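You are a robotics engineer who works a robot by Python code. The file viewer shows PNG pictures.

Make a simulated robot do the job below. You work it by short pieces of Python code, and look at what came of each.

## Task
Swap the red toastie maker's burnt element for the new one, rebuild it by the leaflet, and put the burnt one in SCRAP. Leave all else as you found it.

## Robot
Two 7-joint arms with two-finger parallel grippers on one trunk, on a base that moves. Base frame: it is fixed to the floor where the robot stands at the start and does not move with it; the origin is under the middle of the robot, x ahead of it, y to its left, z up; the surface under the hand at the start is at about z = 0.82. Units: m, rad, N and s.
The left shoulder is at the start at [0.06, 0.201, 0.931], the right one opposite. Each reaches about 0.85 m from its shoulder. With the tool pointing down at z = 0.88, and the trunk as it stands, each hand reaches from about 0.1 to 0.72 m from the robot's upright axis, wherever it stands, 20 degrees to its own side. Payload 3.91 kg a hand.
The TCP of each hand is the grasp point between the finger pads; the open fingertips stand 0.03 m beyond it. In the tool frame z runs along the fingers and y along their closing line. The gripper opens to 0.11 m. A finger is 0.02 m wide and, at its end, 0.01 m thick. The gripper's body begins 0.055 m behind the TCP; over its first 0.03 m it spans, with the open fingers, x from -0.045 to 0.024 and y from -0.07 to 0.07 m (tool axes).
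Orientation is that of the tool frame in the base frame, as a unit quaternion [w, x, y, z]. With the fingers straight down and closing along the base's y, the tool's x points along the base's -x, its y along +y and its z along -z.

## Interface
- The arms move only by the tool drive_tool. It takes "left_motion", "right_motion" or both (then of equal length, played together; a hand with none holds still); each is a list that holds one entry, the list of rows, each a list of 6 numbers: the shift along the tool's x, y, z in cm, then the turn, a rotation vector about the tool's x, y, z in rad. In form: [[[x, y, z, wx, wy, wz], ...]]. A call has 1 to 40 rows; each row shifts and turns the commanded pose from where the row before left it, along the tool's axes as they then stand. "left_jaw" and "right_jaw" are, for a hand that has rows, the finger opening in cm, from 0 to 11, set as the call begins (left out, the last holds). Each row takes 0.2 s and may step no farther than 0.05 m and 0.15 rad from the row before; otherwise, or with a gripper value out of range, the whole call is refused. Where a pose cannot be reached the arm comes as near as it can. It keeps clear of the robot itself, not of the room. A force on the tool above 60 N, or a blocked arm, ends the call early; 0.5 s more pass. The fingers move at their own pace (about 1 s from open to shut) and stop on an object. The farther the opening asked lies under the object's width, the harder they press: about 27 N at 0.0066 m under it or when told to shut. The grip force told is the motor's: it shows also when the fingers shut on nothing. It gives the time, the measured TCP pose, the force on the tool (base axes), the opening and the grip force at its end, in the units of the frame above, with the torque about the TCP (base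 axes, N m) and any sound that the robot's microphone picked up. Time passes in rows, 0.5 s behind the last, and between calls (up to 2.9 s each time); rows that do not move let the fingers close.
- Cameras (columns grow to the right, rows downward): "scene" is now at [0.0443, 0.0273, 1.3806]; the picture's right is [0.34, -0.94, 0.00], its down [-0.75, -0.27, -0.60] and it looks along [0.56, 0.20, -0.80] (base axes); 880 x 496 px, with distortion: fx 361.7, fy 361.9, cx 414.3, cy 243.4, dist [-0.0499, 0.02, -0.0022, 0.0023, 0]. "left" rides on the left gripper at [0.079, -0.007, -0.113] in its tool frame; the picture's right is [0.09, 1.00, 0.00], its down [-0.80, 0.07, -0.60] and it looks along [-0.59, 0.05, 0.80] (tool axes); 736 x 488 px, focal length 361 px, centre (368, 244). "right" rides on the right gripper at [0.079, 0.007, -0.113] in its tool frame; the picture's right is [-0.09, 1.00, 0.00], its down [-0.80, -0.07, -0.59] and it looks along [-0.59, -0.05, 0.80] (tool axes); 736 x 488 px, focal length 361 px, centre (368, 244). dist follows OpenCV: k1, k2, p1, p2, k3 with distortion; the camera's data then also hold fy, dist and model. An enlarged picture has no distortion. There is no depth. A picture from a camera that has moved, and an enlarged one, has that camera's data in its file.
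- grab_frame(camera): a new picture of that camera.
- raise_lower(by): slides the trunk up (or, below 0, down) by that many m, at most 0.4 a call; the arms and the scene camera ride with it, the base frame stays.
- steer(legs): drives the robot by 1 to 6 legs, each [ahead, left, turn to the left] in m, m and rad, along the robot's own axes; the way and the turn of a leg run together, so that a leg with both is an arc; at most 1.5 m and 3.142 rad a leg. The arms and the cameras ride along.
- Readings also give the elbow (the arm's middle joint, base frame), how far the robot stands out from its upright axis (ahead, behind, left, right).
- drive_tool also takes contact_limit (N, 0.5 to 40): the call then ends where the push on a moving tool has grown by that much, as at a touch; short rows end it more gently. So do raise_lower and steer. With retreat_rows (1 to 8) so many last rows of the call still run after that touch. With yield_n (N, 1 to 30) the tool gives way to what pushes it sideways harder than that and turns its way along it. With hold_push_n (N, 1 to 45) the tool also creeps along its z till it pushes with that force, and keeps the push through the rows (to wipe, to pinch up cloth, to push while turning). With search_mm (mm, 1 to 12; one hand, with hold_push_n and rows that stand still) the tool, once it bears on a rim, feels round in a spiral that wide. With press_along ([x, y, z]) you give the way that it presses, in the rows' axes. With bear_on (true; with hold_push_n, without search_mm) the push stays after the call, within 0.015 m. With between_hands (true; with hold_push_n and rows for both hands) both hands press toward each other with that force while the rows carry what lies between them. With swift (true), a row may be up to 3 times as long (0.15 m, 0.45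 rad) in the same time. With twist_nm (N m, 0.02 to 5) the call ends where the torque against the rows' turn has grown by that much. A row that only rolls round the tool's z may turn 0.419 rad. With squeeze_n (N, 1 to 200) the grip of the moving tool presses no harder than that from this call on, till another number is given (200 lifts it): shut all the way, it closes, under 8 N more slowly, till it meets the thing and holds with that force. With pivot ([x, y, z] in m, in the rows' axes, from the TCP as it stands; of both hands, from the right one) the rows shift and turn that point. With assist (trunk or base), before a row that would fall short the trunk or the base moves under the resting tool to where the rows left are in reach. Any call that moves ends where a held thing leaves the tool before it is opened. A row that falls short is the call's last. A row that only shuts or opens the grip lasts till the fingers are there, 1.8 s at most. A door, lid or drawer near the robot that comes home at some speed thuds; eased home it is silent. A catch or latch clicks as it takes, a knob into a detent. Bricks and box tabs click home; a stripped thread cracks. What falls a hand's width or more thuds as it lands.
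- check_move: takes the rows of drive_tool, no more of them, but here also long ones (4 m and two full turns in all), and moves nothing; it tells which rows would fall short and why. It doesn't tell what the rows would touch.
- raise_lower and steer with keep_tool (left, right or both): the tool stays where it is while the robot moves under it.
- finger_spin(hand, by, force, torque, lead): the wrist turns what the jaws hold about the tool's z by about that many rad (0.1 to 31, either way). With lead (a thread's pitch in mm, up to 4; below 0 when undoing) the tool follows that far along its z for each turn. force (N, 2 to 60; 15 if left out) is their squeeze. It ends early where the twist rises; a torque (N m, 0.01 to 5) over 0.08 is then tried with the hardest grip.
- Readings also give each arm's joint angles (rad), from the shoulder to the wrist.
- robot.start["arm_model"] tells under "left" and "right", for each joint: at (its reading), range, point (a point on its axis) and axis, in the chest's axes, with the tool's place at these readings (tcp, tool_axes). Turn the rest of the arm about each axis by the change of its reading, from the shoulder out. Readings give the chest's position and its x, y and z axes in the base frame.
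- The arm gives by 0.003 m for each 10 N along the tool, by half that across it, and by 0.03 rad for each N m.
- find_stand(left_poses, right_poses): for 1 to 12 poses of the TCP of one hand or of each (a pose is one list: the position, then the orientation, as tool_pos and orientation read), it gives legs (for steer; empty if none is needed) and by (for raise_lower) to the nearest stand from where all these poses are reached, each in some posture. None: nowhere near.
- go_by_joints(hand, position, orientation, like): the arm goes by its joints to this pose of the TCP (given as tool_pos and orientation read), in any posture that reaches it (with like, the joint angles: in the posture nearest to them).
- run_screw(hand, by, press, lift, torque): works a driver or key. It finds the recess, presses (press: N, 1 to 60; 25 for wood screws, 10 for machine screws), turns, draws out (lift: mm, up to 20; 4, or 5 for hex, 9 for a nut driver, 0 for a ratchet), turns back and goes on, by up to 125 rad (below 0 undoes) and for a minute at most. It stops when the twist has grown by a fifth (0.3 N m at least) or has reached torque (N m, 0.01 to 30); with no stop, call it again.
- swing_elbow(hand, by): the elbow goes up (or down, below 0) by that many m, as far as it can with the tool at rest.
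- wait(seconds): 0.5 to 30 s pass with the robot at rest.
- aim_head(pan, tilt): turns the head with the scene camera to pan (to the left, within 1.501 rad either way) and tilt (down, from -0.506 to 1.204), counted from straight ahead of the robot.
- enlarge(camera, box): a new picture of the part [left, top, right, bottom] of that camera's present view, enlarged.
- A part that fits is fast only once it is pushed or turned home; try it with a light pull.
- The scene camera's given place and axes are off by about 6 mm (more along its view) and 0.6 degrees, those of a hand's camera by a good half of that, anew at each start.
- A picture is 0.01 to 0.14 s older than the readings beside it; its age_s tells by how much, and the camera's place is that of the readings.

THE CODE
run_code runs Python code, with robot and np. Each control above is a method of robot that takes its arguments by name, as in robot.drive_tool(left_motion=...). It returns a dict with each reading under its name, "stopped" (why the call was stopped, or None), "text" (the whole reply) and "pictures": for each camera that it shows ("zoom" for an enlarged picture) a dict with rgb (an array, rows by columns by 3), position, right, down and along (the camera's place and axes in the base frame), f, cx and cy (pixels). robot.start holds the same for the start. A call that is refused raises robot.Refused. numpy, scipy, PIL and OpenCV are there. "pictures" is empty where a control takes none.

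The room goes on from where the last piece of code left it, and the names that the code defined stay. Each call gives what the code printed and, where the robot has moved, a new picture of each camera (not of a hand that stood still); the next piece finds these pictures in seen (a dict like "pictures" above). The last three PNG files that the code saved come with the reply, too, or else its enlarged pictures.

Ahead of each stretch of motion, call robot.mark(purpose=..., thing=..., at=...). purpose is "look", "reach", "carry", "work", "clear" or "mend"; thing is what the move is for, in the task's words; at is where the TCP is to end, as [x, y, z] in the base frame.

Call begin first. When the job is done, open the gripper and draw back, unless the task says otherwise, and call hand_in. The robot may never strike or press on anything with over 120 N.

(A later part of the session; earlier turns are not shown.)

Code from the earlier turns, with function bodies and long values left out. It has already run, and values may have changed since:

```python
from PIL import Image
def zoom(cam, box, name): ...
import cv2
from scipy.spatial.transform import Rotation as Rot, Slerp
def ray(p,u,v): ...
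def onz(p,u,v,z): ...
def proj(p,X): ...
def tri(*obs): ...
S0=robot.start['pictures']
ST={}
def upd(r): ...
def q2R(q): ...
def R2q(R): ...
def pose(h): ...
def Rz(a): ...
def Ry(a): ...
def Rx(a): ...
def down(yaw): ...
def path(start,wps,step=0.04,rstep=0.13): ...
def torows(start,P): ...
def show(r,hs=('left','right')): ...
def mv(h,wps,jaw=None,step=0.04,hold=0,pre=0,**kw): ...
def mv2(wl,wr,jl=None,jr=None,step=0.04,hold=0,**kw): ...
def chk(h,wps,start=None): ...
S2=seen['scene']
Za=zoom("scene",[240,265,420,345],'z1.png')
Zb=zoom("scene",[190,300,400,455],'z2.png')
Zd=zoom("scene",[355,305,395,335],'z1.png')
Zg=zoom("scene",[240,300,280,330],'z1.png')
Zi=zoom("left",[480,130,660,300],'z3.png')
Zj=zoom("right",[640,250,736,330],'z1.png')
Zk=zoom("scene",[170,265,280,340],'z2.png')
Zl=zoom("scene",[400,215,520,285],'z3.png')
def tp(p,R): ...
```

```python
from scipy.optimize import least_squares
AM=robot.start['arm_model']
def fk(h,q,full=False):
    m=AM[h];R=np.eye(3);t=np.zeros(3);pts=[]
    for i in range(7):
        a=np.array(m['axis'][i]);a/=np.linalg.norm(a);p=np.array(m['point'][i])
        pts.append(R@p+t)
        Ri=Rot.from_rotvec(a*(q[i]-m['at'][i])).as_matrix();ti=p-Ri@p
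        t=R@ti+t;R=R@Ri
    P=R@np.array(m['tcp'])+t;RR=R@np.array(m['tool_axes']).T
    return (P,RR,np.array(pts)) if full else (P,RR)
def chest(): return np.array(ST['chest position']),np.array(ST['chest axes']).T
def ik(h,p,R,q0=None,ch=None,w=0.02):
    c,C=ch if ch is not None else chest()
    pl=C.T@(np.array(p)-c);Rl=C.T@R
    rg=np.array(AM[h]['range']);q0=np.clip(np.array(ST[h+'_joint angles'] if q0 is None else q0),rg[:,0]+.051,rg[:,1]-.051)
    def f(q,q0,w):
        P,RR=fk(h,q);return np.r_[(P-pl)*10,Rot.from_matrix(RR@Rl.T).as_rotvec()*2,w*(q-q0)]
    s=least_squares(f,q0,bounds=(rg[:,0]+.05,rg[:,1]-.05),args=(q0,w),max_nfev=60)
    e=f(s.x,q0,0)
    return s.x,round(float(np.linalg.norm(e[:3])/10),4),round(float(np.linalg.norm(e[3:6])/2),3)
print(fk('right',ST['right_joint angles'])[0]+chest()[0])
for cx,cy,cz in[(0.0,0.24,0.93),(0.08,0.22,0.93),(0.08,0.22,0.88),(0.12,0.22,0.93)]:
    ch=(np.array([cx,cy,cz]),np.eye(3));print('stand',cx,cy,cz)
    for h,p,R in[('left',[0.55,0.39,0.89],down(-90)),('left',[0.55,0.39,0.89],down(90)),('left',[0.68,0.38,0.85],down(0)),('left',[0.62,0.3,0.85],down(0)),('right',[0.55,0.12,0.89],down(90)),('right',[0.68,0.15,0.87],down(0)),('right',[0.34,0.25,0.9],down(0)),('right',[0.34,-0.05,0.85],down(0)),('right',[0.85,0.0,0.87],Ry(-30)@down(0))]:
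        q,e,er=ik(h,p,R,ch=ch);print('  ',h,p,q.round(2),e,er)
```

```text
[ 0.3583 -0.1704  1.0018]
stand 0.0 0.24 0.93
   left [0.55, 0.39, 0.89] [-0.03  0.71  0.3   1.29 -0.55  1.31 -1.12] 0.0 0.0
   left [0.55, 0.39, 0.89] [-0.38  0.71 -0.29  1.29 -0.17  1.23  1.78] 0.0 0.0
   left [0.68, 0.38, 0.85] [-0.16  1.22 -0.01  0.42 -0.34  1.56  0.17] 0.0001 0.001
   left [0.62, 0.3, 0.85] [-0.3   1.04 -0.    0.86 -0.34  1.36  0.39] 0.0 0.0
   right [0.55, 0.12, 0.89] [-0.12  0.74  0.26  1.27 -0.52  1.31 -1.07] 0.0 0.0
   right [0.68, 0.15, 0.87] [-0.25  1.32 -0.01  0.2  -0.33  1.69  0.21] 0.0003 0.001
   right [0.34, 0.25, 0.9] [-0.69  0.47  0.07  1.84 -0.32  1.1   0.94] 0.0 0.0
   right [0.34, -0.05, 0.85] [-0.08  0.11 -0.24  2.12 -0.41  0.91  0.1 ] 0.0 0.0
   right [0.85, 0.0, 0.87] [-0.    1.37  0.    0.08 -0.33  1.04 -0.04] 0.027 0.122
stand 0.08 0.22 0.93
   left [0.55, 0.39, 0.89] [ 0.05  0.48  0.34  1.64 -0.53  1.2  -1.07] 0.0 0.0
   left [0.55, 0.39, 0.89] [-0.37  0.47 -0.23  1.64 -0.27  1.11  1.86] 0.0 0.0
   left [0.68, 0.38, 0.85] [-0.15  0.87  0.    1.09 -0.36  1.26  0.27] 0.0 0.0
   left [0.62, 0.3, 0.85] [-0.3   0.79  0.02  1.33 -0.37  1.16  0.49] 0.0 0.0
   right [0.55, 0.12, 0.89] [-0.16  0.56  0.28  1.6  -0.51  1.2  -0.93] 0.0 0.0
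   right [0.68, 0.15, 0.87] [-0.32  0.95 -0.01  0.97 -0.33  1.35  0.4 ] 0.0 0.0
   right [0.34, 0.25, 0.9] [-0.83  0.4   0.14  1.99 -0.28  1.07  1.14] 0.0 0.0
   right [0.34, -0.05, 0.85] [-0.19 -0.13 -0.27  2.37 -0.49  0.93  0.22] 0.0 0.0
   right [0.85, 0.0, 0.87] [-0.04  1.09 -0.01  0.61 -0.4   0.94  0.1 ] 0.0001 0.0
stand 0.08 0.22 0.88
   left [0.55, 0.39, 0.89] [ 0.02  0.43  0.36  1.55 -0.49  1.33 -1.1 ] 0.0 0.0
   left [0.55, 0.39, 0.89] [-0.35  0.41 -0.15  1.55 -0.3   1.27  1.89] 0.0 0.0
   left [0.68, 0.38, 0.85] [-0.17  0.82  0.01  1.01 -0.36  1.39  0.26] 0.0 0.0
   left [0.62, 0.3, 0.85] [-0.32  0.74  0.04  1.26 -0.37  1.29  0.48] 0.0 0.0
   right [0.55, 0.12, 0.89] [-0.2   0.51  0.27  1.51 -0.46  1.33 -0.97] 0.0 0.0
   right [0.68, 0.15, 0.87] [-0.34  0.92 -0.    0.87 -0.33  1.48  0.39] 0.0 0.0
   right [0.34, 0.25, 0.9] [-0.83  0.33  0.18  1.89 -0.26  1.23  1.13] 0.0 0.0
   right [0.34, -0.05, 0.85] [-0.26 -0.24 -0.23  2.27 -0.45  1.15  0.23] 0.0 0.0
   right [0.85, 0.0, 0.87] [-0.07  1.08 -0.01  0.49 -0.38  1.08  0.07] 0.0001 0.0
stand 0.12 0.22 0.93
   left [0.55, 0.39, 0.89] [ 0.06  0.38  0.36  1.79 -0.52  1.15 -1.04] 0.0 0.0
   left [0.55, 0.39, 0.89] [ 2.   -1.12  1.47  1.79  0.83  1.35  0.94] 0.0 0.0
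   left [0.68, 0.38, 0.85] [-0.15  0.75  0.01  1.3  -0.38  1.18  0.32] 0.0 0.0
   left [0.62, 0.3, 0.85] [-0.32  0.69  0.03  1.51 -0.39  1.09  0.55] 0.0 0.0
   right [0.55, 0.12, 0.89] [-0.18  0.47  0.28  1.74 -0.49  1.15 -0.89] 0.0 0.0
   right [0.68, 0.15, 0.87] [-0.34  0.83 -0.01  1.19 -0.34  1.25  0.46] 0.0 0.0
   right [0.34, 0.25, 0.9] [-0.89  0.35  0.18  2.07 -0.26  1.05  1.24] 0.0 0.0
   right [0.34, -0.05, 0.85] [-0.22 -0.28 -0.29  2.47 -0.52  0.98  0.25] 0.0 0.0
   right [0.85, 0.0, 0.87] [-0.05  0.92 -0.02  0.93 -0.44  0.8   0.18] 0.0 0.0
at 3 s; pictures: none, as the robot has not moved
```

```python
robot.mark(purpose="reach", thing="toastie maker's hinge pins", at=[0.44,0.05,1.0])
r=upd(robot.steer(legs=[[0.08,0.225,0.0]]));show(r)
r=upd(robot.aim_head(pan=0.0,tilt=0.93));print(r['text'])
```

```text
t 5.1 stopped: None
  left [0.3652 0.6078 0.9841] z [-0.004  0.    -1.   ] y [ 0.004  1.    -0.   ] F [-1.2, -0.7, 0.5] M [0.04, 0.02, 0.02] gap 0.11 gf 0.1
  right [0.437  0.0516 1.0014] z [-0.002  0.002 -1.   ] y [0.004 1.    0.002] F [-0.6, -0.1, 0.3] M [0.01, 0.02, 0.02] gap 0.1099 gf 0.1
t: 6.3
left_tool_pos: [0.3664, 0.6088, 0.9821]
left_orientation: [-0.002, 0.001, 1.0, -0.001]
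left_ft_force: [1.2, 0.0, 0.5]
left_moment: [-0.02, 0.03, 0.0]
left_finger_gap: 0.11
left_finger_force: 0.1
left_joint angles: [0.358, -0.209, -0.003, 1.862, -0.333, 1.374, -0.314]
left_elbow: [0.0727, 0.5146, 1.2506]
right_tool_pos: [0.438, 0.0537, 1.003]
right_orientation: [-0.001, 0.001, 1.0, 0.0]
right_ft_force: [-0.2, -0.4, -0.4]
right_moment: [0.0, -0.02, 0.02]
right_finger_gap: 0.1099
right_finger_force: 0.0
right_joint angles: [-0.398, 0.07, -0.002, 1.789, -0.325, 1.431, 0.466]
right_elbow: [0.1593, -0.0819, 1.2522]
trunk travel left (down, up): [-0.375, 0.215]
robot x, y, heading: [0.081, 0.2203, -0.005]
stands out: [0.409, 0.287, 0.456, 0.38]
chest position: [0.0803, 0.2225, 0.9306]
chest axes: [[1.0, -0.0018, -0.0008], [0.0018, 1.0, -0.0003], [0.0008, 0.0003, 1.0]]
head pan, tilt: [0.0, 0.93]
at 6 s; pictures: scene, right, left
```

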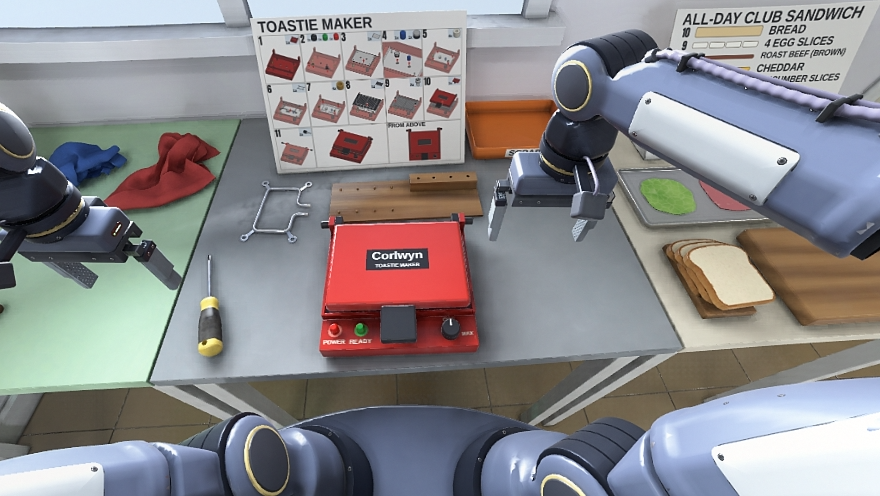

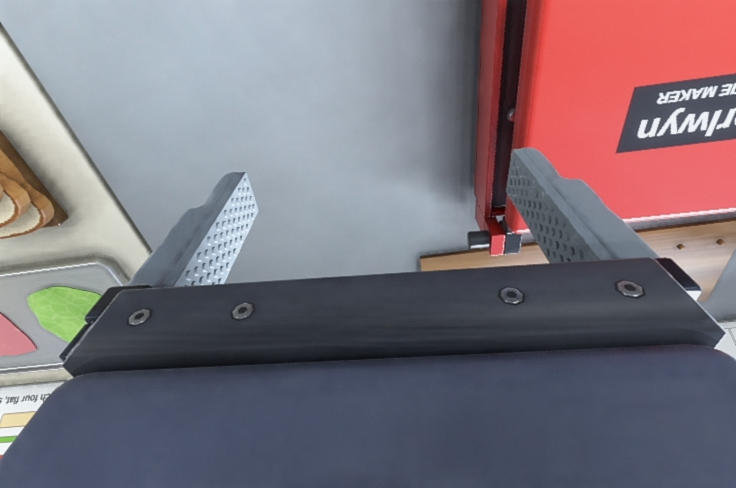

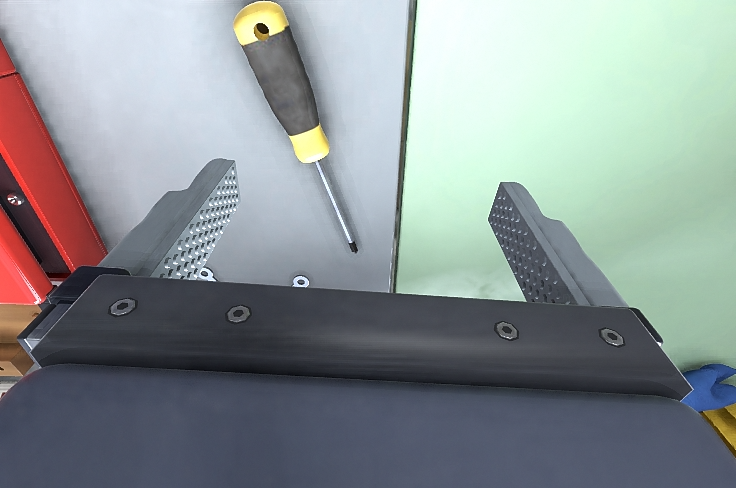

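```python
S3=dict(seen)
A1=zoom("scene",[310,165,490,245],'z1.png')
A2=zoom("right",[410,190,560,290],'z2.png')
A3=zoom("scene",[305,280,495,365],'z3.png')
```

```text
at 6 s; pictures: z1.png, z2.png, z3.png
```

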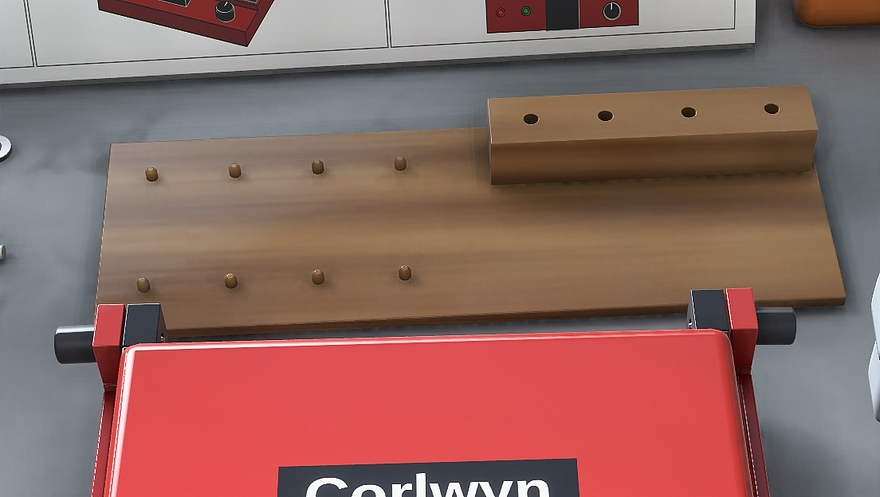

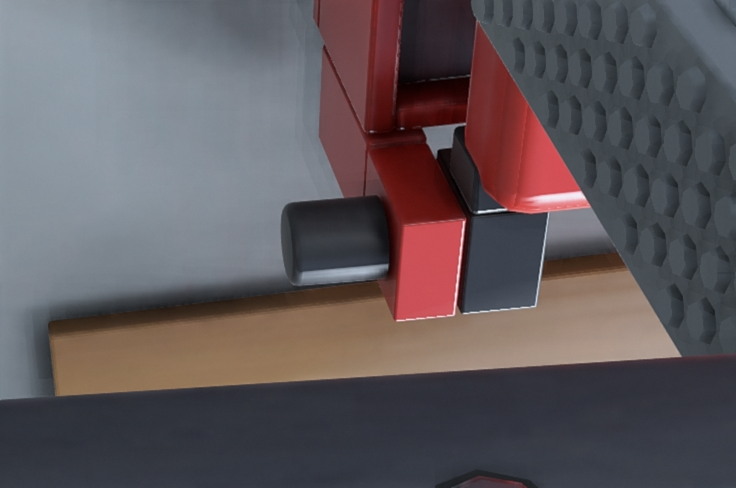

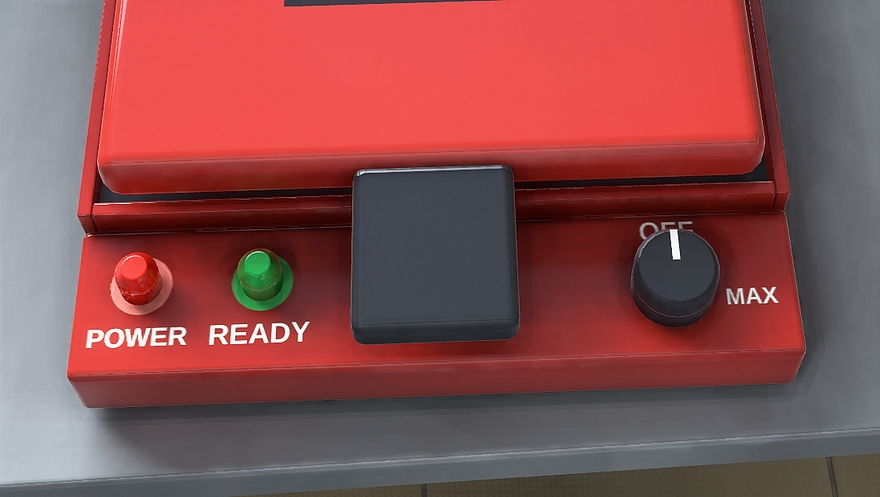

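```python
A4=zoom("scene",[140,245,300,365],'z1.png')
A5=zoom("left",[170,150,400,300],'z2.png')
A6=zoom("scene",[215,170,345,250],'z3.png')
```

```text
at 6 s; pictures: z1.png, z2.png, z3.png
```

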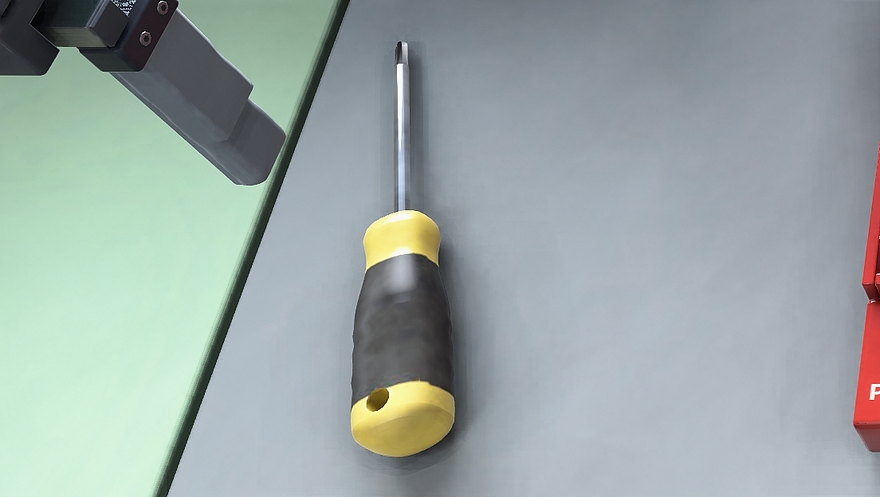

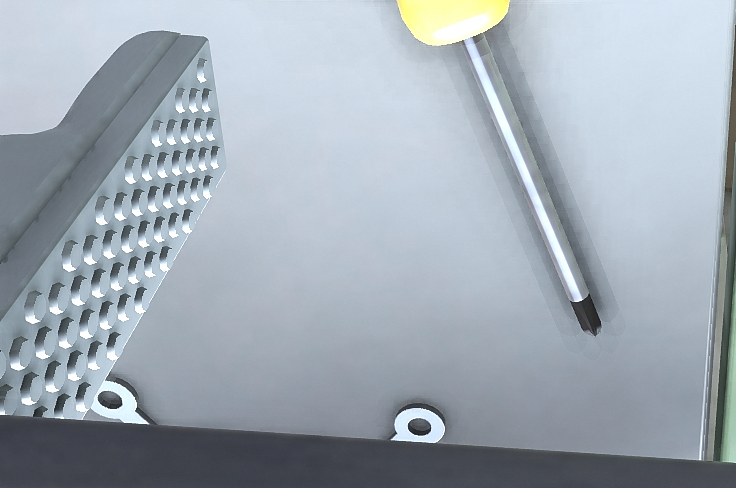

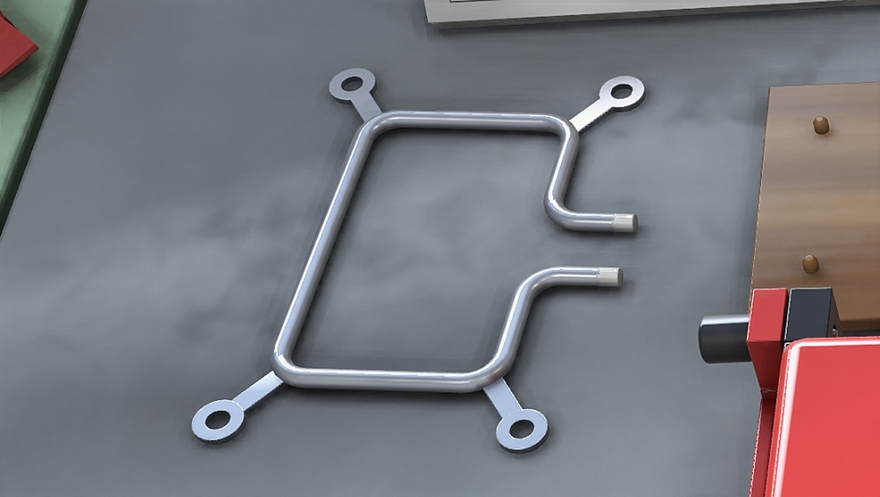

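```python
OBS=[]  # (cam,pic,name,u,v,sig_px)
def ob(cam,p,sig=1.5,**pts):
    for n,(u,v) in pts.items(): OBS.append((cam,p,n,u,v,sig))
CAL={c:np.zeros(6) for c in('scene','left','right')}
PT={}
def cor(p,cam,x=None):
    x=CAL[cam] if x is None else x
    M=np.array([p['right'],p['down'],p['along']],float).T
    U,_,Vt=np.linalg.svd(M);M=U@Vt
    M2=M@Rot.from_rotvec(x[3:]).as_matrix()
    q=dict(p);q['position']=np.array(p['position'])+M@x[:3];q['right'],q['down'],q['along']=M2.T
    return q
def nrm(p,u,v):
    if 'dist' in p and p['dist'] is not None:
        K=np.array([[p['f'],0,p['cx']],[0,p.get('fy',p['f']),p['cy']],[0,0,1.]])
        return cv2.undistortPoints(np.array([[[u,v]]],float),K,np.array(p['dist'],float))[0,0]
    return np.array([(u-p['cx'])/p['f'],(v-p['cy'])/p['f']])
EXTRA=[]
def BA(verbose=True):
    names=sorted({o[2] for o in OBS});names=[n for n in names if sum(o[2]==n for o in OBS)>=2]
    ob_=[o for o in OBS if o[2] in names];cams=['scene','left','right']
    X0=np.array([tri(*[(cor(o[1],o[0]),o[3],o[4]) for o in ob_ if o[2]==n])[0] for n in names])
    ci=np.array([cams.index(o[0]) for o in ob_]);pi=np.array([names.index(o[2]) for o in ob_])
    z=np.zeros(6)
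    cs=[cor(o[1],o[0],z) for o in ob_]
    Ms=np.array([np.array([c['right'],c['down'],c['along']]).T for c in cs]);Os=np.array([c['position'] for c in cs])
    uv=np.array([nrm(o[1],o[3],o[4]) for o in ob_])
    dist=np.linalg.norm(X0[pi]-Os,axis=1)
    sg=np.sqrt(np.array([(o[5]/o[1]['f'])**2 for o in ob_])+(0.0003/dist)**2+0.0005**2)
    pr=np.array([[.005,.005,.008,.008,.008,.008],[.0025,.0025,.004,.005,.005,.005],[.0025,.0025,.004,.005,.005,.005]])
    def res(x):
        C=x[:18].reshape(3,6);X=x[18:].reshape(-1,3)
        Rc=Rot.from_rotvec(C[:,3:]).as_matrix()
        l=np.einsum('nji,nj->ni',Ms,X[pi]-Os)-C[ci,:3]
        l=np.einsum('nji,nj->ni',Rc[ci],l)
        e=(l[:,:2]/l[:,2:]-uv)/sg[:,None]
        ex=[np.atleast_1d(f(dict(zip(cams,C)),dict(zip(names,X)))) for f in EXTRA]
        return np.concatenate([e.ravel(),(C/pr).ravel()]+ex)
    s=least_squares(res,np.r_[np.concatenate([CAL[c] for c in cams]),X0.ravel()],loss='soft_l1',f_scale=2,x_scale=0.001)
    for i,c in enumerate(cams):CAL[c]=s.x[6*i:6*i+6]
    cov=np.linalg.inv(s.jac.T@s.jac);sd=np.sqrt(np.diag(cov))
    e=res(s.x)[:2*len(ob_)].reshape(-1,2)
    for i,n in enumerate(names):
        PT[n]=s.x[18+3*i:21+3*i]
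        if verbose is True or (verbose and any(n.startswith(v) for v in verbose)):print(n,PT[n],'sd',(sd[18+3*i:21+3*i]*1000).round(1),'res',np.linalg.norm(e[pi==i],axis=1).round(1))
    for i,c in enumerate(cams):print(c,(CAL[c]*1000).round(1),'sd',(sd[6*i:6*i+6]*1000).round(1))
    print('rms',np.sqrt((e**2).mean()))
ob('scene',Zd,3,RL_ob=(443,165),RL_of=(427,272),RL_if=(347,269),RL_ib=(371,162),RK_ib=(274,157),Rpin=(547,281))
ob('scene',A1,1.5,RL_ob=(751,288),RL_of=(757,315),RL_if=(730,316),RL_ib=(725,289),RK_ib=(692,290),bFR=(845,298),h1=(531,119),h2=(605,116),h3=(688,112),h4=(771,108),LL_ob=(98,305),LL_of=(93,333),LL_if=(120,332),LL_ib=(125,304),LK_ib=(161,303),bBL=(111,144),blkFL=(490,143),blkFR=(818,129))
ob('right',A2,2,RL_ob=(397,320),RL_of=(403,224),RL_if=(464,220),RL_ib=(454,315),RK_ib=(537,306),bFR=(50,334),Rpin=(287,245))
ob('right',Zj,3,Rpin=(592,268))
ob('scene',Za,1.5,h1=(553,139),h2=(619,141),h3=(694,143),h4=(768,145),bFR=(803,317),bBL=(201,139),blkFL=(512,157),blkFR=(807,165))
ob('scene',Zg,3,LL_ob=(399,141),LL_of=(337,245),LL_if=(408,246),LL_ib=(469,143),LK_ib=(563,149))
ob('scene',Zk,1.5,e1=(443,86),e2=(678,110),e3=(186,377),e4=(457,407))
ob('scene',A6,1.5,e1=(352,84),e2=(622,91),e3=(218,420),e4=(522,429))
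ob('left',A5,1.5,e3=(419,426),e4=(110,399),dtip=(596,335))
ob('scene',A4,2,dtip=(402,42),dhole=(377,399))
ob('left',S3['left'],1,dhole=(261,30))
ob('left',Zi,3,dhole=(379,161))
ob('scene',A3,2,tFL=(68,376),tFR=(806,349),knobI=(675,259),lampR=(133,266),lampG=(257,262))
ob('scene',Zb,2,tFL=(152,411),tFR=(634,443),knobI=(554,367),lampR=(215,341),lampG=(291,345))
ob('left',S0['left'],1.2,tFL=(335,153),lampR=(301,203))
BA()
```

```text
LK_ib [0.5398 0.3533 0.89  ] sd [3.  2.5 3.7] res [0.1 0.1]
LL_ib [0.5396 0.3663 0.8899] sd [3.  2.5 3.7] res [0.3 0.2]
LL_if [0.5219 0.3658 0.8907] sd [3.  2.5 3.8] res [4.  2.1]
LL_ob [0.5396 0.3762 0.8892] sd [3.  2.6 3.8] res [0.3 0.2]
LL_of [0.5216 0.3755 0.8902] sd [3.  2.6 3.8] res [4.3 2.2]
RK_ib [0.5486 0.1604 0.888 ] sd [2.8 2.3 2.8] res [0.2 0.8 0.5]
RL_ib [0.5506 0.148  0.8863] sd [2.8 2.3 2.8] res [0.1 0.8 0.6]
RL_if [0.5324 0.1474 0.8861] sd [2.7 2.3 2.7] res [0.8 5.  0.7]
RL_ob [0.5502 0.1385 0.8872] sd [2.8 2.3 2.8] res [0.3 0.7 0.5]
RL_of [0.532  0.1375 0.8869] sd [2.7 2.3 2.8] res [1.1 5.3 1.1]
Rpin [0.5434 0.1235 0.8741] sd [3.  2.2 3.3] res [0.6 0.5 0.1]
bBL [0.684  0.4021 0.8291] sd [4.7 3.  5.1] res [0.1 0.1]
bFR [0.5994 0.0889 0.8246] sd [3.7 2.4 3.9] res [0.4 0.2 0.7]
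blkFL [0.6634 0.2355 0.8501] sd [4.3 2.5 4.3] res [0.3 0.3]
blkFR [0.6742 0.0956 0.848 ] sd [4.4 2.5 4.1] res [0.3 0.4]
dhole [0.3184 0.5431 0.8562] sd [1.9 2.1 2.7] res [0.3 0.5 0.5]
dtip [0.4981 0.6095 0.8267] sd [2.4 2.2 3.3] res [0.1 0.2]
e1 [0.6889 0.5502 0.826 ] sd [4.7 3.6 5.5] res [0.4 0.4]
e2 [0.6852 0.4548 0.8259] sd [4.4 3.1 5. ] res [0. 0.]
e3 [0.5412 0.5564 0.8244] sd [2.2 2.2 3.2] res [0.5 0.5 0.2]
e4 [0.5386 0.461  0.8238] sd [2.1 2.2 3.1] res [0.3 0.5 0.3]
h1 [0.6748 0.2181 0.853 ] sd [4.4 2.5 4.3] res [0.3 0.3]
h2 [0.6773 0.1866 0.8524] sd [4.4 2.5 4.2] res [0.3 0.3]
h3 [0.6811 0.151  0.8511] sd [4.4 2.5 4.2] res [0.2 0.2]
h4 [0.6829 0.1154 0.8516] sd [4.5 2.5 4.1] res [0. 0.]
knobI [0.3441 0.1719 0.869 ] sd [2.6 2.3 3.9] res [0.6 0.8]
lampG [0.3431 0.3077 0.8677] sd [2.5 2.5 4.3] res [0.2 0.2]
lampR [0.3404 0.3463 0.8712] sd [2.2 2.1 3.7] res [1.1 1.2 1.2]
tFL [0.3109 0.3673 0.8523] sd [2.1 2.1 3.9] res [0.2 1.1 0.8]
tFR [0.3224 0.1285 0.8471] sd [2.6 2.4 3.9] res [0.7 0.9]
scene [-3.2  8.4  1.8 -4.4 -1.2 -1.6] sd [2.8 2.6 1.8 4.3 3.3 2.8]
left [ 1.2  0.3  0.6 -0.2  2.4 -0. ] sd [2.  1.9 2.5 4.4 4.3 3.2]
right [-2.3  2.1  5.9 -1.6 -4.6  0.8] sd [2.2 2.1 3.4 4.5 4.9 2.5]
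rms 0.898359206004588
at 6 s; pictures: none, as the robot has not moved
```

```python
FL1=zoom("left",[150,150,300,290],'a.png');FL2=zoom("left",[460,170,610,310],'b.png')
FR1=zoom("right",[150,160,300,300],'c.png');FR2=zoom("right",[480,135,630,275],'d.png')
for p in(FL1,FL2,FR1,FR2):print(p['rgb'].shape,p['f'])
FP={h:pose(h) for h in('left','right')}
Image.fromarray(np.hstack([FL1['rgb'],FL2['rgb']])).save('z1.png')
Image.fromarray(np.hstack([FR1['rgb'],FR2['rgb']])).save('z2.png')
def crop(p,u,v,r=40,s=8,marks=()):
    im=Image.fromarray(p['rgb']).crop((u-r,v-r,u+r,v+r)).resize((2*r*s,2*r*s),Image.BICUBIC)
    a=np.array(im)
    for k in range(-r,r+1):
        if (u+k)%10==0:
            x=int((k+r+.5)*s);cv2.line(a,(x,0),(x,10),(255,255,0),1);cv2.putText(a,str(u+k),(x-12,22),0,.35,(255,255,0))
        if (v+k)%10==0:
            y=int((k+r+.5)*s);cv2.line(a,(0,y),(10,y),(255,255,0),1);cv2.putText(a,str(v+k),(12,y+4),0,.35,(255,255,0))
    for m in marks: cv2.drawMarker(a,(int((m[0]-u+r+.5)*s),int((m[1]-v+r+.5)*s)),(0,255,0),cv2.MARKER_CROSS,12,1)
    return a
Image.fromarray(np.hstack([crop(A1,110,325,40,6),crop(A1,740,310,40,6)])).save('z3.png')
```

```text
(488, 736, 3) 1258.9
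(488, 736, 3) 1258.9
(488, 736, 3) 1258.9
(488, 736, 3) 1258.9
at 6 s; pictures: z1.png, z2.png, z3.png
```

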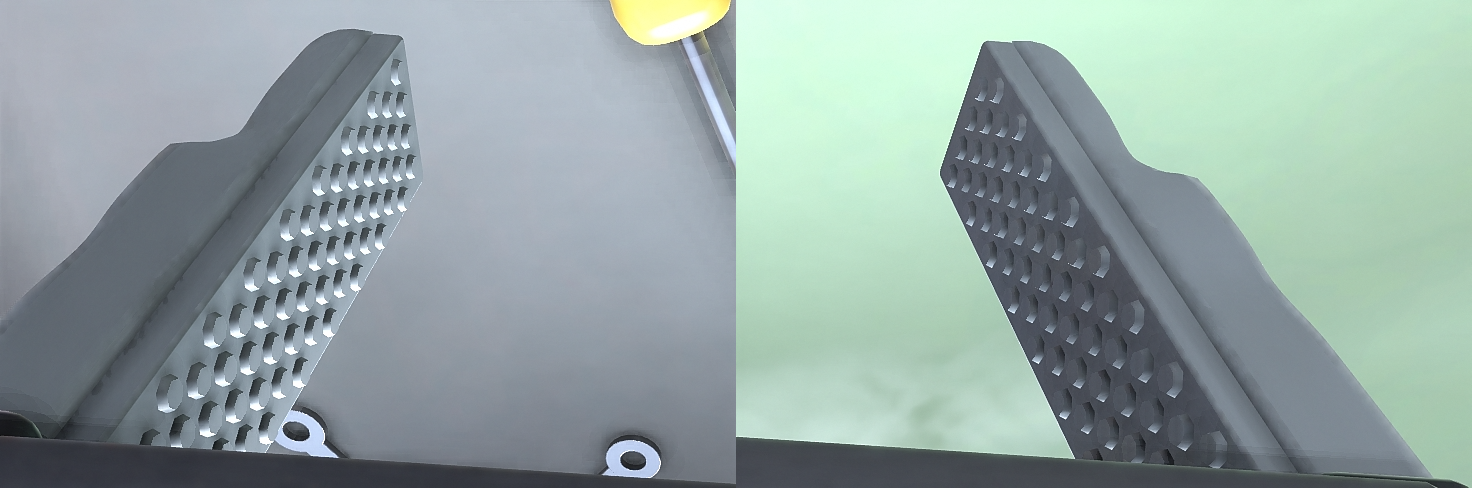

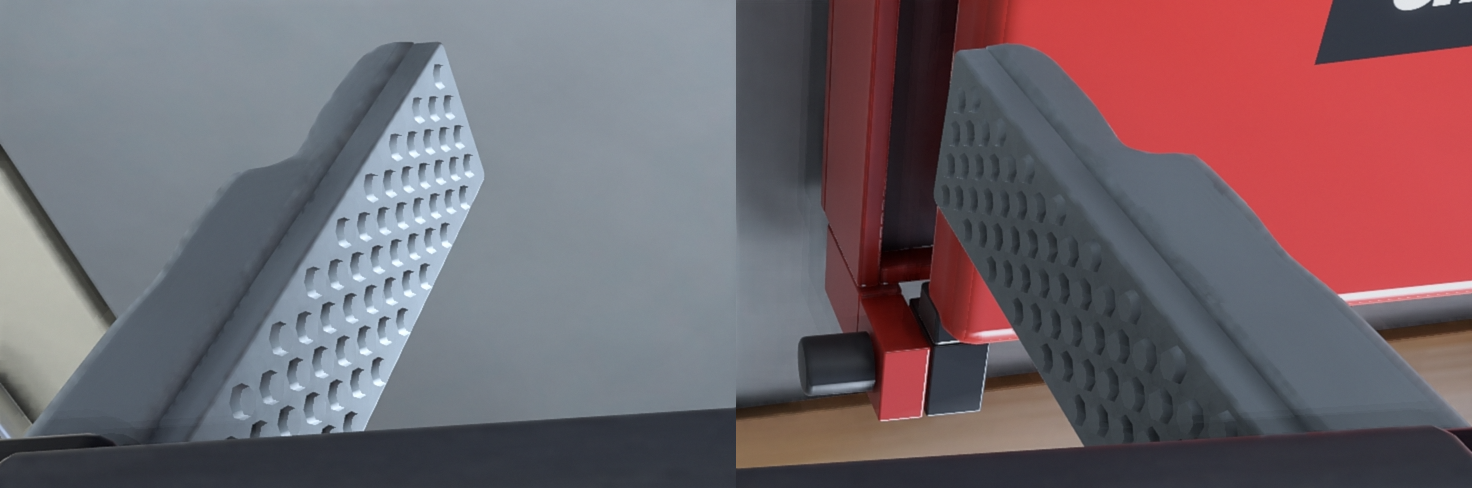

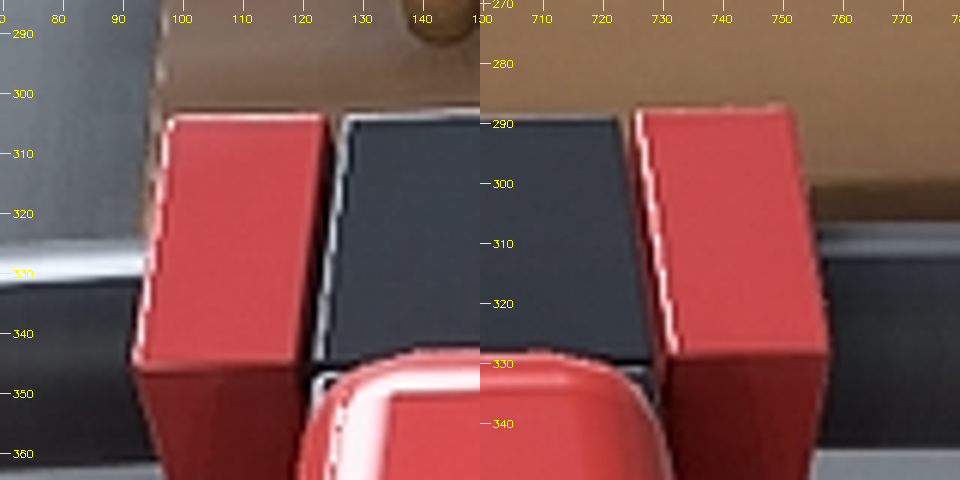

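```python
def fix(p,n,u,v):
    for i,o in enumerate(OBS):
        if o[1] is p and o[2]==n: OBS[i]=(o[0],p,n,u,v,o[5])
fix(A1,'LL_of',92,346);fix(A1,'LL_if',119,345);fix(A1,'RL_of',758,328);fix(A1,'RL_if',731,329)
FO=[('left',FL1,403,38,1,-1),('left',FL1,423,182,-1,-1),('left',FL2,249,42,1,1),('left',FL2,204,176,-1,1),
    ('right',FR1,442,43,1,-1),('right',FR1,485,180,-1,-1),('right',FR2,221,53,1,1),('right',FR2,198,202,-1,1)]
def fing(cal=None):
    out=[]
    for h,p,u,v,sx,sy in FO:
        P,R=FP[h];o,d=ray(cor(p,h,None if cal is None else cal[h]),u,v);o=R.T@(o-P);d=R.T@d
        out.append(o+d*(sy*0.055-o[1])/d[1])
    return np.array(out)
print(fing({h:np.zeros(6) for h in FP}))
for h,p in(('left',FL1),('right',FR1)):
    P,R=FP[h];print(R.T@(p['position']-P),R.T@p['along'],R.T@p['right'])
BA(False);print(fing())
```

```text
[[ 0.0162 -0.055   0.0199]
 [-0.0024 -0.055   0.0199]
 [ 0.0126  0.055   0.0282]
 [-0.007   0.055   0.028 ]
 [ 0.011  -0.055   0.0415]
 [-0.0104 -0.055   0.0416]
 [ 0.0244  0.055   0.011 ]
 [ 0.0072  0.055   0.0109]]
[ 0.079  -0.0084 -0.1126] [-0.5959  0.0529  0.8012] [0.089  0.996  0.0005]
[ 0.0786  0.0078 -0.1129] [-0.5922 -0.0528  0.804 ] [-0.0873  0.9962  0.0011]
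scene [-4.   6.7  1.  -6.2 -0.  -2.9] sd [2.8 2.6 1.8 4.3 3.2 2.7]
left [1.4 0.4 1.  0.2 3.  0.2] sd [2.1 1.9 2.5 4.4 4.4 3.2]
right [-2.8  1.8  4.4 -3.  -4.8  0.6] sd [2.3 2.  3.1 4.6 4.9 2.5]
rms 0.27922869618898044
[[ 0.0127 -0.055   0.0262]
 [-0.0067 -0.055   0.0263]
 [ 0.014   0.055   0.0243]
 [-0.005   0.055   0.024 ]
 [ 0.0112 -0.055   0.034 ]
 [-0.0088 -0.055   0.0339]
 [ 0.0157  0.055   0.0236]
 [-0.003   0.055   0.0236]]
at 6 s; pictures: none, as the robot has not moved
```

```python
def fres(cal,X):
    o=fing(cal);sx=np.array([f[4] for f in FO]);a=(o[:,0]*sx).mean();zt=o[:,2].mean()
    return np.r_[(o[:,0]-sx*a)/0.0003,(o[:,2]-zt)/0.0005,(zt-0.029)/0.002]
def level(cal,X):
    r=[]
    for g in (['RL_ob','RL_of','RL_if','RL_ib','LL_ob','LL_of','LL_if','LL_ib'],['e1','e2','e3','e4'],['h1','h2','h3','h4','blkFL','blkFR'],['tFL','tFR'],['bBL','bFR']):
        z=np.array([X[n][2] for n in g if n in X]);r+=list((z-z.mean())/0.0004)
    return np.array(r)
EXTRA[:]=[fres,level]
BA();print(fing())
```

```text
LK_ib [0.545  0.3528 0.8874] sd [2.4 1.5 3.1] res [0.3 0.2]
LL_ib [0.5456 0.3664 0.8862] sd [1.2 1.  1.8] res [0.3 0.3]
LL_if [0.5265 0.3659 0.8862] sd [1.1 1.  1.8] res [0.3 0.3]
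LL_ob [0.545  0.376  0.8862] sd [1.2 1.  1.8] res [0.1 0.1]
LL_of [0.5259 0.3754 0.8862] sd [1.1 1.  1.8] res [0.1 0.1]
RK_ib [0.5534 0.1588 0.8873] sd [1.6 0.9 2.2] res [0.3 0.1 0.2]
RL_ib [0.5551 0.1462 0.8861] sd [1.3 0.8 1.8] res [0.3 0.3 0.3]
RL_if [0.536  0.1454 0.8861] sd [1.2 0.8 1.8] res [0.2 0.3 0.2]
RL_ob [0.5554 0.1368 0.8862] sd [1.3 0.8 1.8] res [0.5 0.1 0.3]
RL_of [0.5361 0.1356 0.8862] sd [1.2 0.8 1.8] res [1.1 0.4 0.7]
Rpin [0.5463 0.121  0.8756] sd [1.4 0.6 2.4] res [0.7 0.7 0.2]
bBL [0.6919 0.4027 0.8234] sd [2.6 1.7 3.1] res [0.2 0.2]
bFR [0.605  0.0865 0.8234] sd [2.5 0.9 3. ] res [0.3 0.4 0.6]
blkFL [0.6689 0.2342 0.8484] sd [2.  1.1 2.5] res [0.3 0.3]
blkFR [0.6788 0.0938 0.8483] sd [2.2 1.1 2.5] res [0.6 0.6]
dhole [0.3225 0.5431 0.8525] sd [0.6 0.6 1.7] res [0.4 0.4 0.9]
dtip [0.5019 0.6093 0.8235] sd [1.7 0.9 2.5] res [0.1 0.2]
e1 [0.6956 0.5515 0.8202] sd [1.6 1.3 2.1] res [0.4 0.4]
e2 [0.6926 0.4556 0.8202] sd [1.6 1.1 2. ] res [0.1 0.1]
e3 [0.5458 0.5562 0.8203] sd [1.1 0.8 2. ] res [0.3 0.1 0.2]
e4 [0.5432 0.4606 0.8202] sd [1.  0.8 2. ] res [0.1 0.3 0.4]
h1 [0.6835 0.2172 0.8484] sd [2.  1.1 2.5] res [0.3 0.4]
h2 [0.6857 0.1853 0.8484] sd [2.1 1.1 2.5] res [0.3 0.3]
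h3 [0.6884 0.1493 0.8484] sd [2.1 1.1 2.5] res [0.1 0.1]
h4 [0.6911 0.1135 0.8484] sd [2.2 1.1 2.5] res [0.3 0.3]
knobI [0.3481 0.1699 0.869 ] sd [1.9 1.  3.6] res [0.2 0.2]
lampG [0.3468 0.3062 0.8668] sd [1.9 1.4 4. ] res [0.1 0.2]
lampR [0.3451 0.3459 0.8674] sd [1.2 0.8 2.6] res [0.4 0.8 0.7]
tFL [0.3153 0.367  0.8481] sd [1.1 0.8 2.5] res [0.6 1.1 1. ]
tFR [0.326  0.1261 0.8481] sd [1.4 1.  2.5] res [0.3 0.4]
scene [-4.   3.1  2.7 -7.4  2.6 -7.8] sd [1.7 1.9 1.4 3.6 2.6 1.6]
left [ 0.8  1.2  6.  -1.3  1.9  0.7] sd [0.7 1.  1.2 3.6 3.8 2.2]
right [-4.3  5.1  6.2 -3.6 -5.7 -0.2] sd [0.8 1.1 1.2 4.3 4.4 2. ]
rms 0.29895153248703055
[[ 0.0095 -0.055   0.0283]
 [-0.0097 -0.055   0.0283]
 [ 0.0097  0.055   0.0287]
 [-0.0095  0.055   0.0284]
 [ 0.0097 -0.055   0.0286]
 [-0.0096 -0.055   0.0284]
 [ 0.0097  0.055   0.0285]
 [-0.0097  0.055   0.0284]]
at 6 s; pictures: none, as the robot has not moved
```

```python
from scipy.special import comb
def bez(start,pts,R1=None,step=0.04,rstep=0.13,rfrac=1.0,r0=0.0,Rmid=None):
    p0,R0=start;C=np.array([p0]+[np.array(p,float) for p in pts]);k=len(C)-1
    R1=R0 if R1 is None else R1
    t=np.linspace(0,1,200);B=sum(comb(k,i)*((1-t)**(k-i)*t**i)[:,None]*C[i] for i in range(k+1))
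    L=np.r_[0,np.cumsum(np.linalg.norm(np.diff(B,axis=0),axis=1))]
    Rs=[R0]+([] if Rmid is None else list(Rmid))+[R1]
    ang=np.r_[0,np.cumsum([max(1e-6,Rot.from_matrix(a.T@b).magnitude()) for a,b in zip(Rs[:-1],Rs[1:])])]
    sl=Slerp(ang/ang[-1],Rot.from_matrix(np.array(Rs)))
    n=max(1,int(np.ceil(max(L[-1]/step,ang[-1]/rstep/(rfrac-r0)))))
    out=[]
    for i in range(1,n+1):
        s=i/n;p=np.array([np.interp(s*L[-1],L,B[:,j]) for j in range(3)])
        out.append((p,sl(float(np.clip((s-r0)/(rfrac-r0),0,1))).as_matrix(),0.05))
    return out
def trace(h,wps,q=None):
    s=pose(h);q=np.array(ST[h+'_joint angles']) if q is None else q;worst=0
    for i,(p,R) in enumerate(path(s,wps)):
        q,e,er=ik(h,p,R,q);worst=max(worst,e+er/10)
    print(h,'end q',q.round(2),'worst',worst);return q
def chk(h,wps):
    s=pose(h);rows=torows(s,path(s,wps))
    r=robot.check_move(**{h+'_motion':[rows]});print(h,len(rows),r['text'])
TH=2.46
def side(h,tilt=15,th=None):
    th=TH if th is None else th
    return Rz(th)@(Rx(90-tilt)@down(-90) if h=='right' else Rx(-(90-tilt))@down(90))
print(side('right'),side('left'))
UY=Rz(TH)@[0,1,0];UX=Rz(TH)@[1,0,0];UZ=np.array([0,0,1.])
faceR=(PT['RL_ob']+PT['RL_of'])/2;faceL=(PT['LL_ob']+PT['LL_of'])/2;faceR[2]=faceL[2]=0.876
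preR=faceR-UY*0.07+UZ*0.016;preL=faceL+UY*0.07+UZ*0.016
wr=bez(pose('right'),[[0.54,0.02,0.97],preR],side('right'),rfrac=0.95);wl=bez(pose('left'),[[0.52,0.52,0.97],preL],side('left'),rfrac=0.95)
trace('right',wr);trace('left',wl);chk('right',wr);chk('left',wl);print(preR,preL)
```

```text
[[-0.0111  0.9991 -0.0415]
 [ 0.2586  0.0429  0.965 ]
 [ 0.9659  0.     -0.2588]] [[ 0.0111 -0.9991  0.0415]
 [-0.2586 -0.0429 -0.965 ]
 [ 0.9659 -0.     -0.2588]]
right end q [ 0.2   0.65 -0.17  1.63  0.95  1.48  0.77] worst 0
left end q [ 0.46  0.59 -0.04  1.64  0.86  1.5   0.77] worst 0
right 16 every row is in reach
left 17 every row is in reach
[0.5488 0.0663 0.892 ] [0.5324 0.4456 0.892 ]
at 6 s; pictures: scene
```

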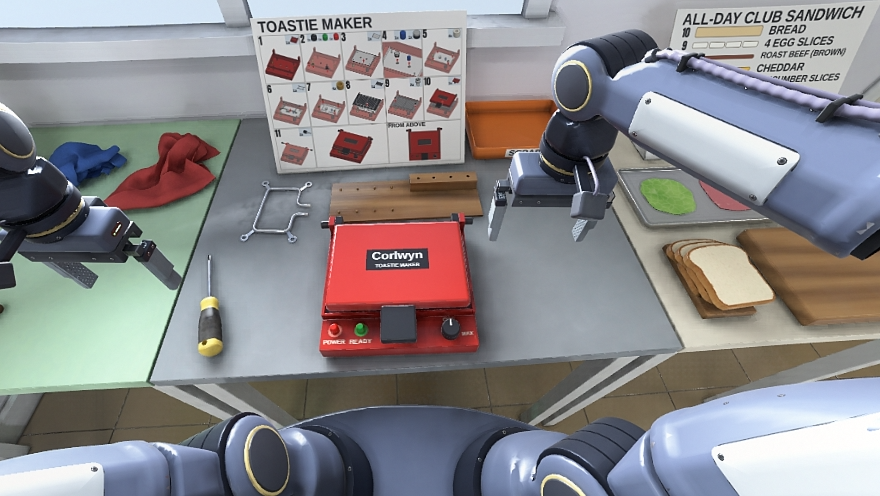

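```python
robot.mark(purpose="reach", thing="hinge pins", at=[float(x) for x in preR])
r=mv2(wl,wr,jl=3.2,jr=3.2)
print(r['left_elbow'],r['right_elbow'],r['left_joint angles'],r['right_joint angles'])
B1=zoom("left",[280,110,460,250],'z1.png');B2=zoom("right",[280,110,460,250],'z2.png')
BP={h:pose(h) for h in('left','right')};BG={h:ST[h+'_finger_gap'] for h in BP}
```

```text
t 10.2 stopped: None
  left [0.5305 0.445  0.8939] z [ 0.041 -0.966 -0.255] y [-0.999 -0.041 -0.006] F [-0.1, 0.0, -0.2] M [0.03, 0.02, -0.04] gap 0.0316 gf 0.0
  right [0.5487 0.0639 0.8906] z [-0.043  0.965 -0.26 ] y [ 0.999  0.044 -0.002] F [0.5, 0.0, 0.2] M [0.02, -0.01, -0.01] gap 0.0321 gf 0.1
  >> left joints allow a turn about the tool's z of: [5.236, -2.269]
  >> right joints allow a turn about the tool's z of: [2.269, -5.236]
[0.3087, 0.5999, 1.1704] [0.3407, -0.1099, 1.1724] [0.461, 0.578, -0.037, 1.66, 0.859, 1.499, 0.759] [0.199, 0.651, -0.178, 1.641, 0.955, 1.489, 0.759]
at 10 s; pictures: scene, right, left, z1.png, z2.png
```

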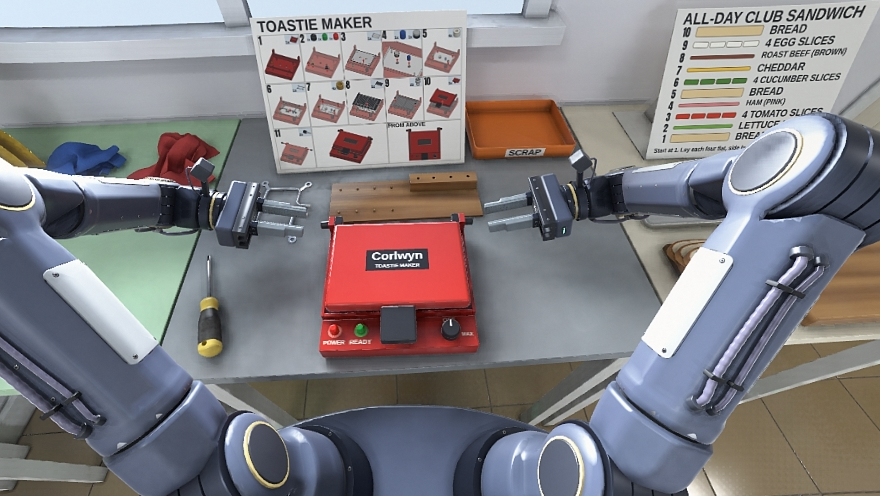

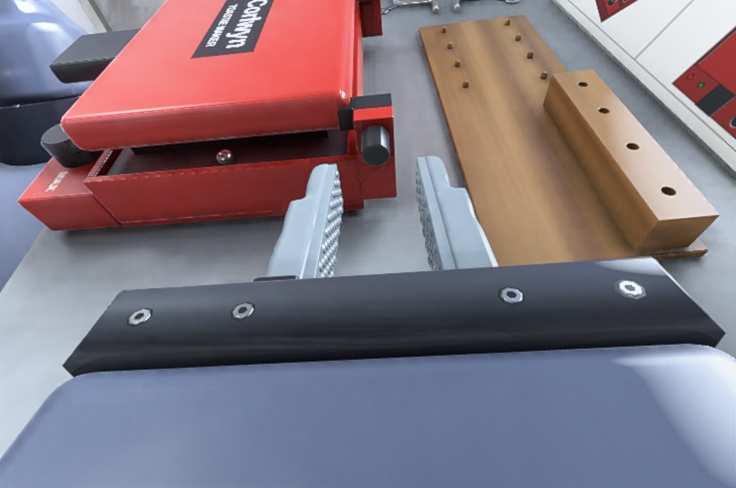

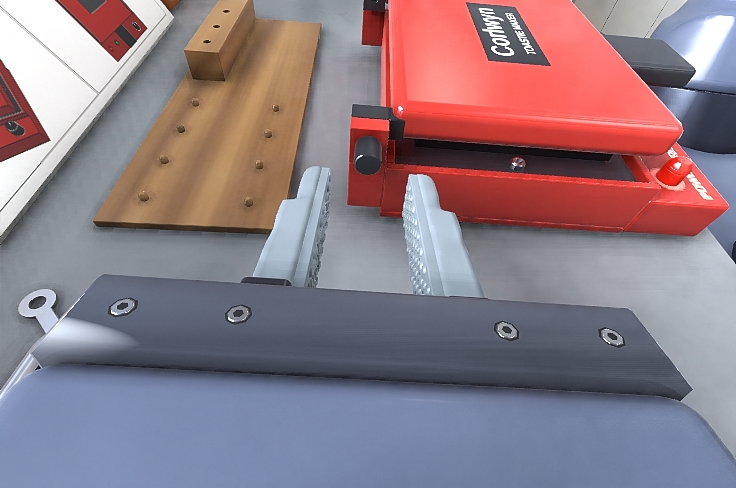

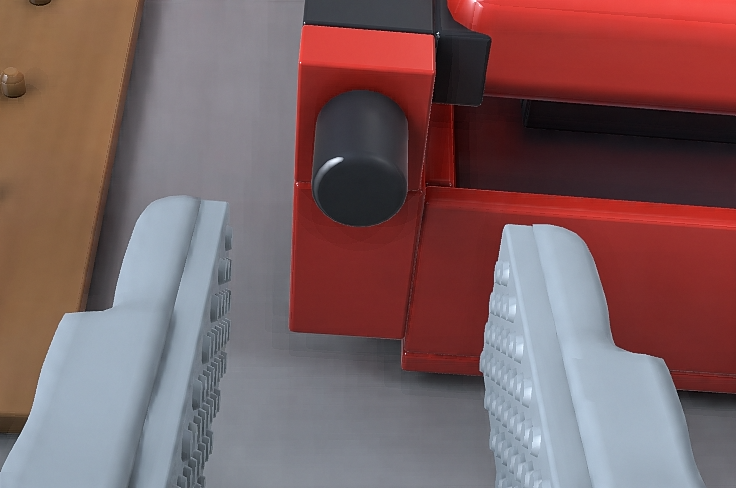

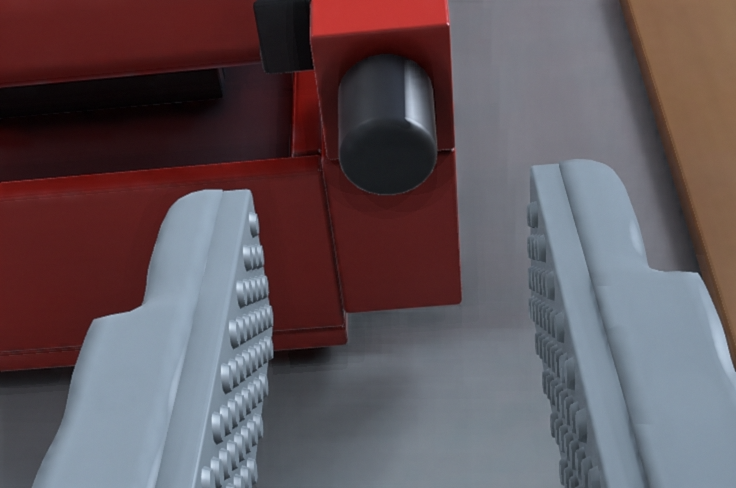

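```python
S4=dict(seen)
B3=zoom("right",[530,55,736,265],'z1.png');B4=zoom("left",[85,0,335,240],'z2.png')
B5=zoom("right",[195,80,405,210],'z3.png')
B6=zoom("left",[340,90,550,220],'a.png')
B7=zoom("right",[410,5,560,105],'a.png')
```

```text
at 10 s; pictures: z2.png, z3.png, a.png
```

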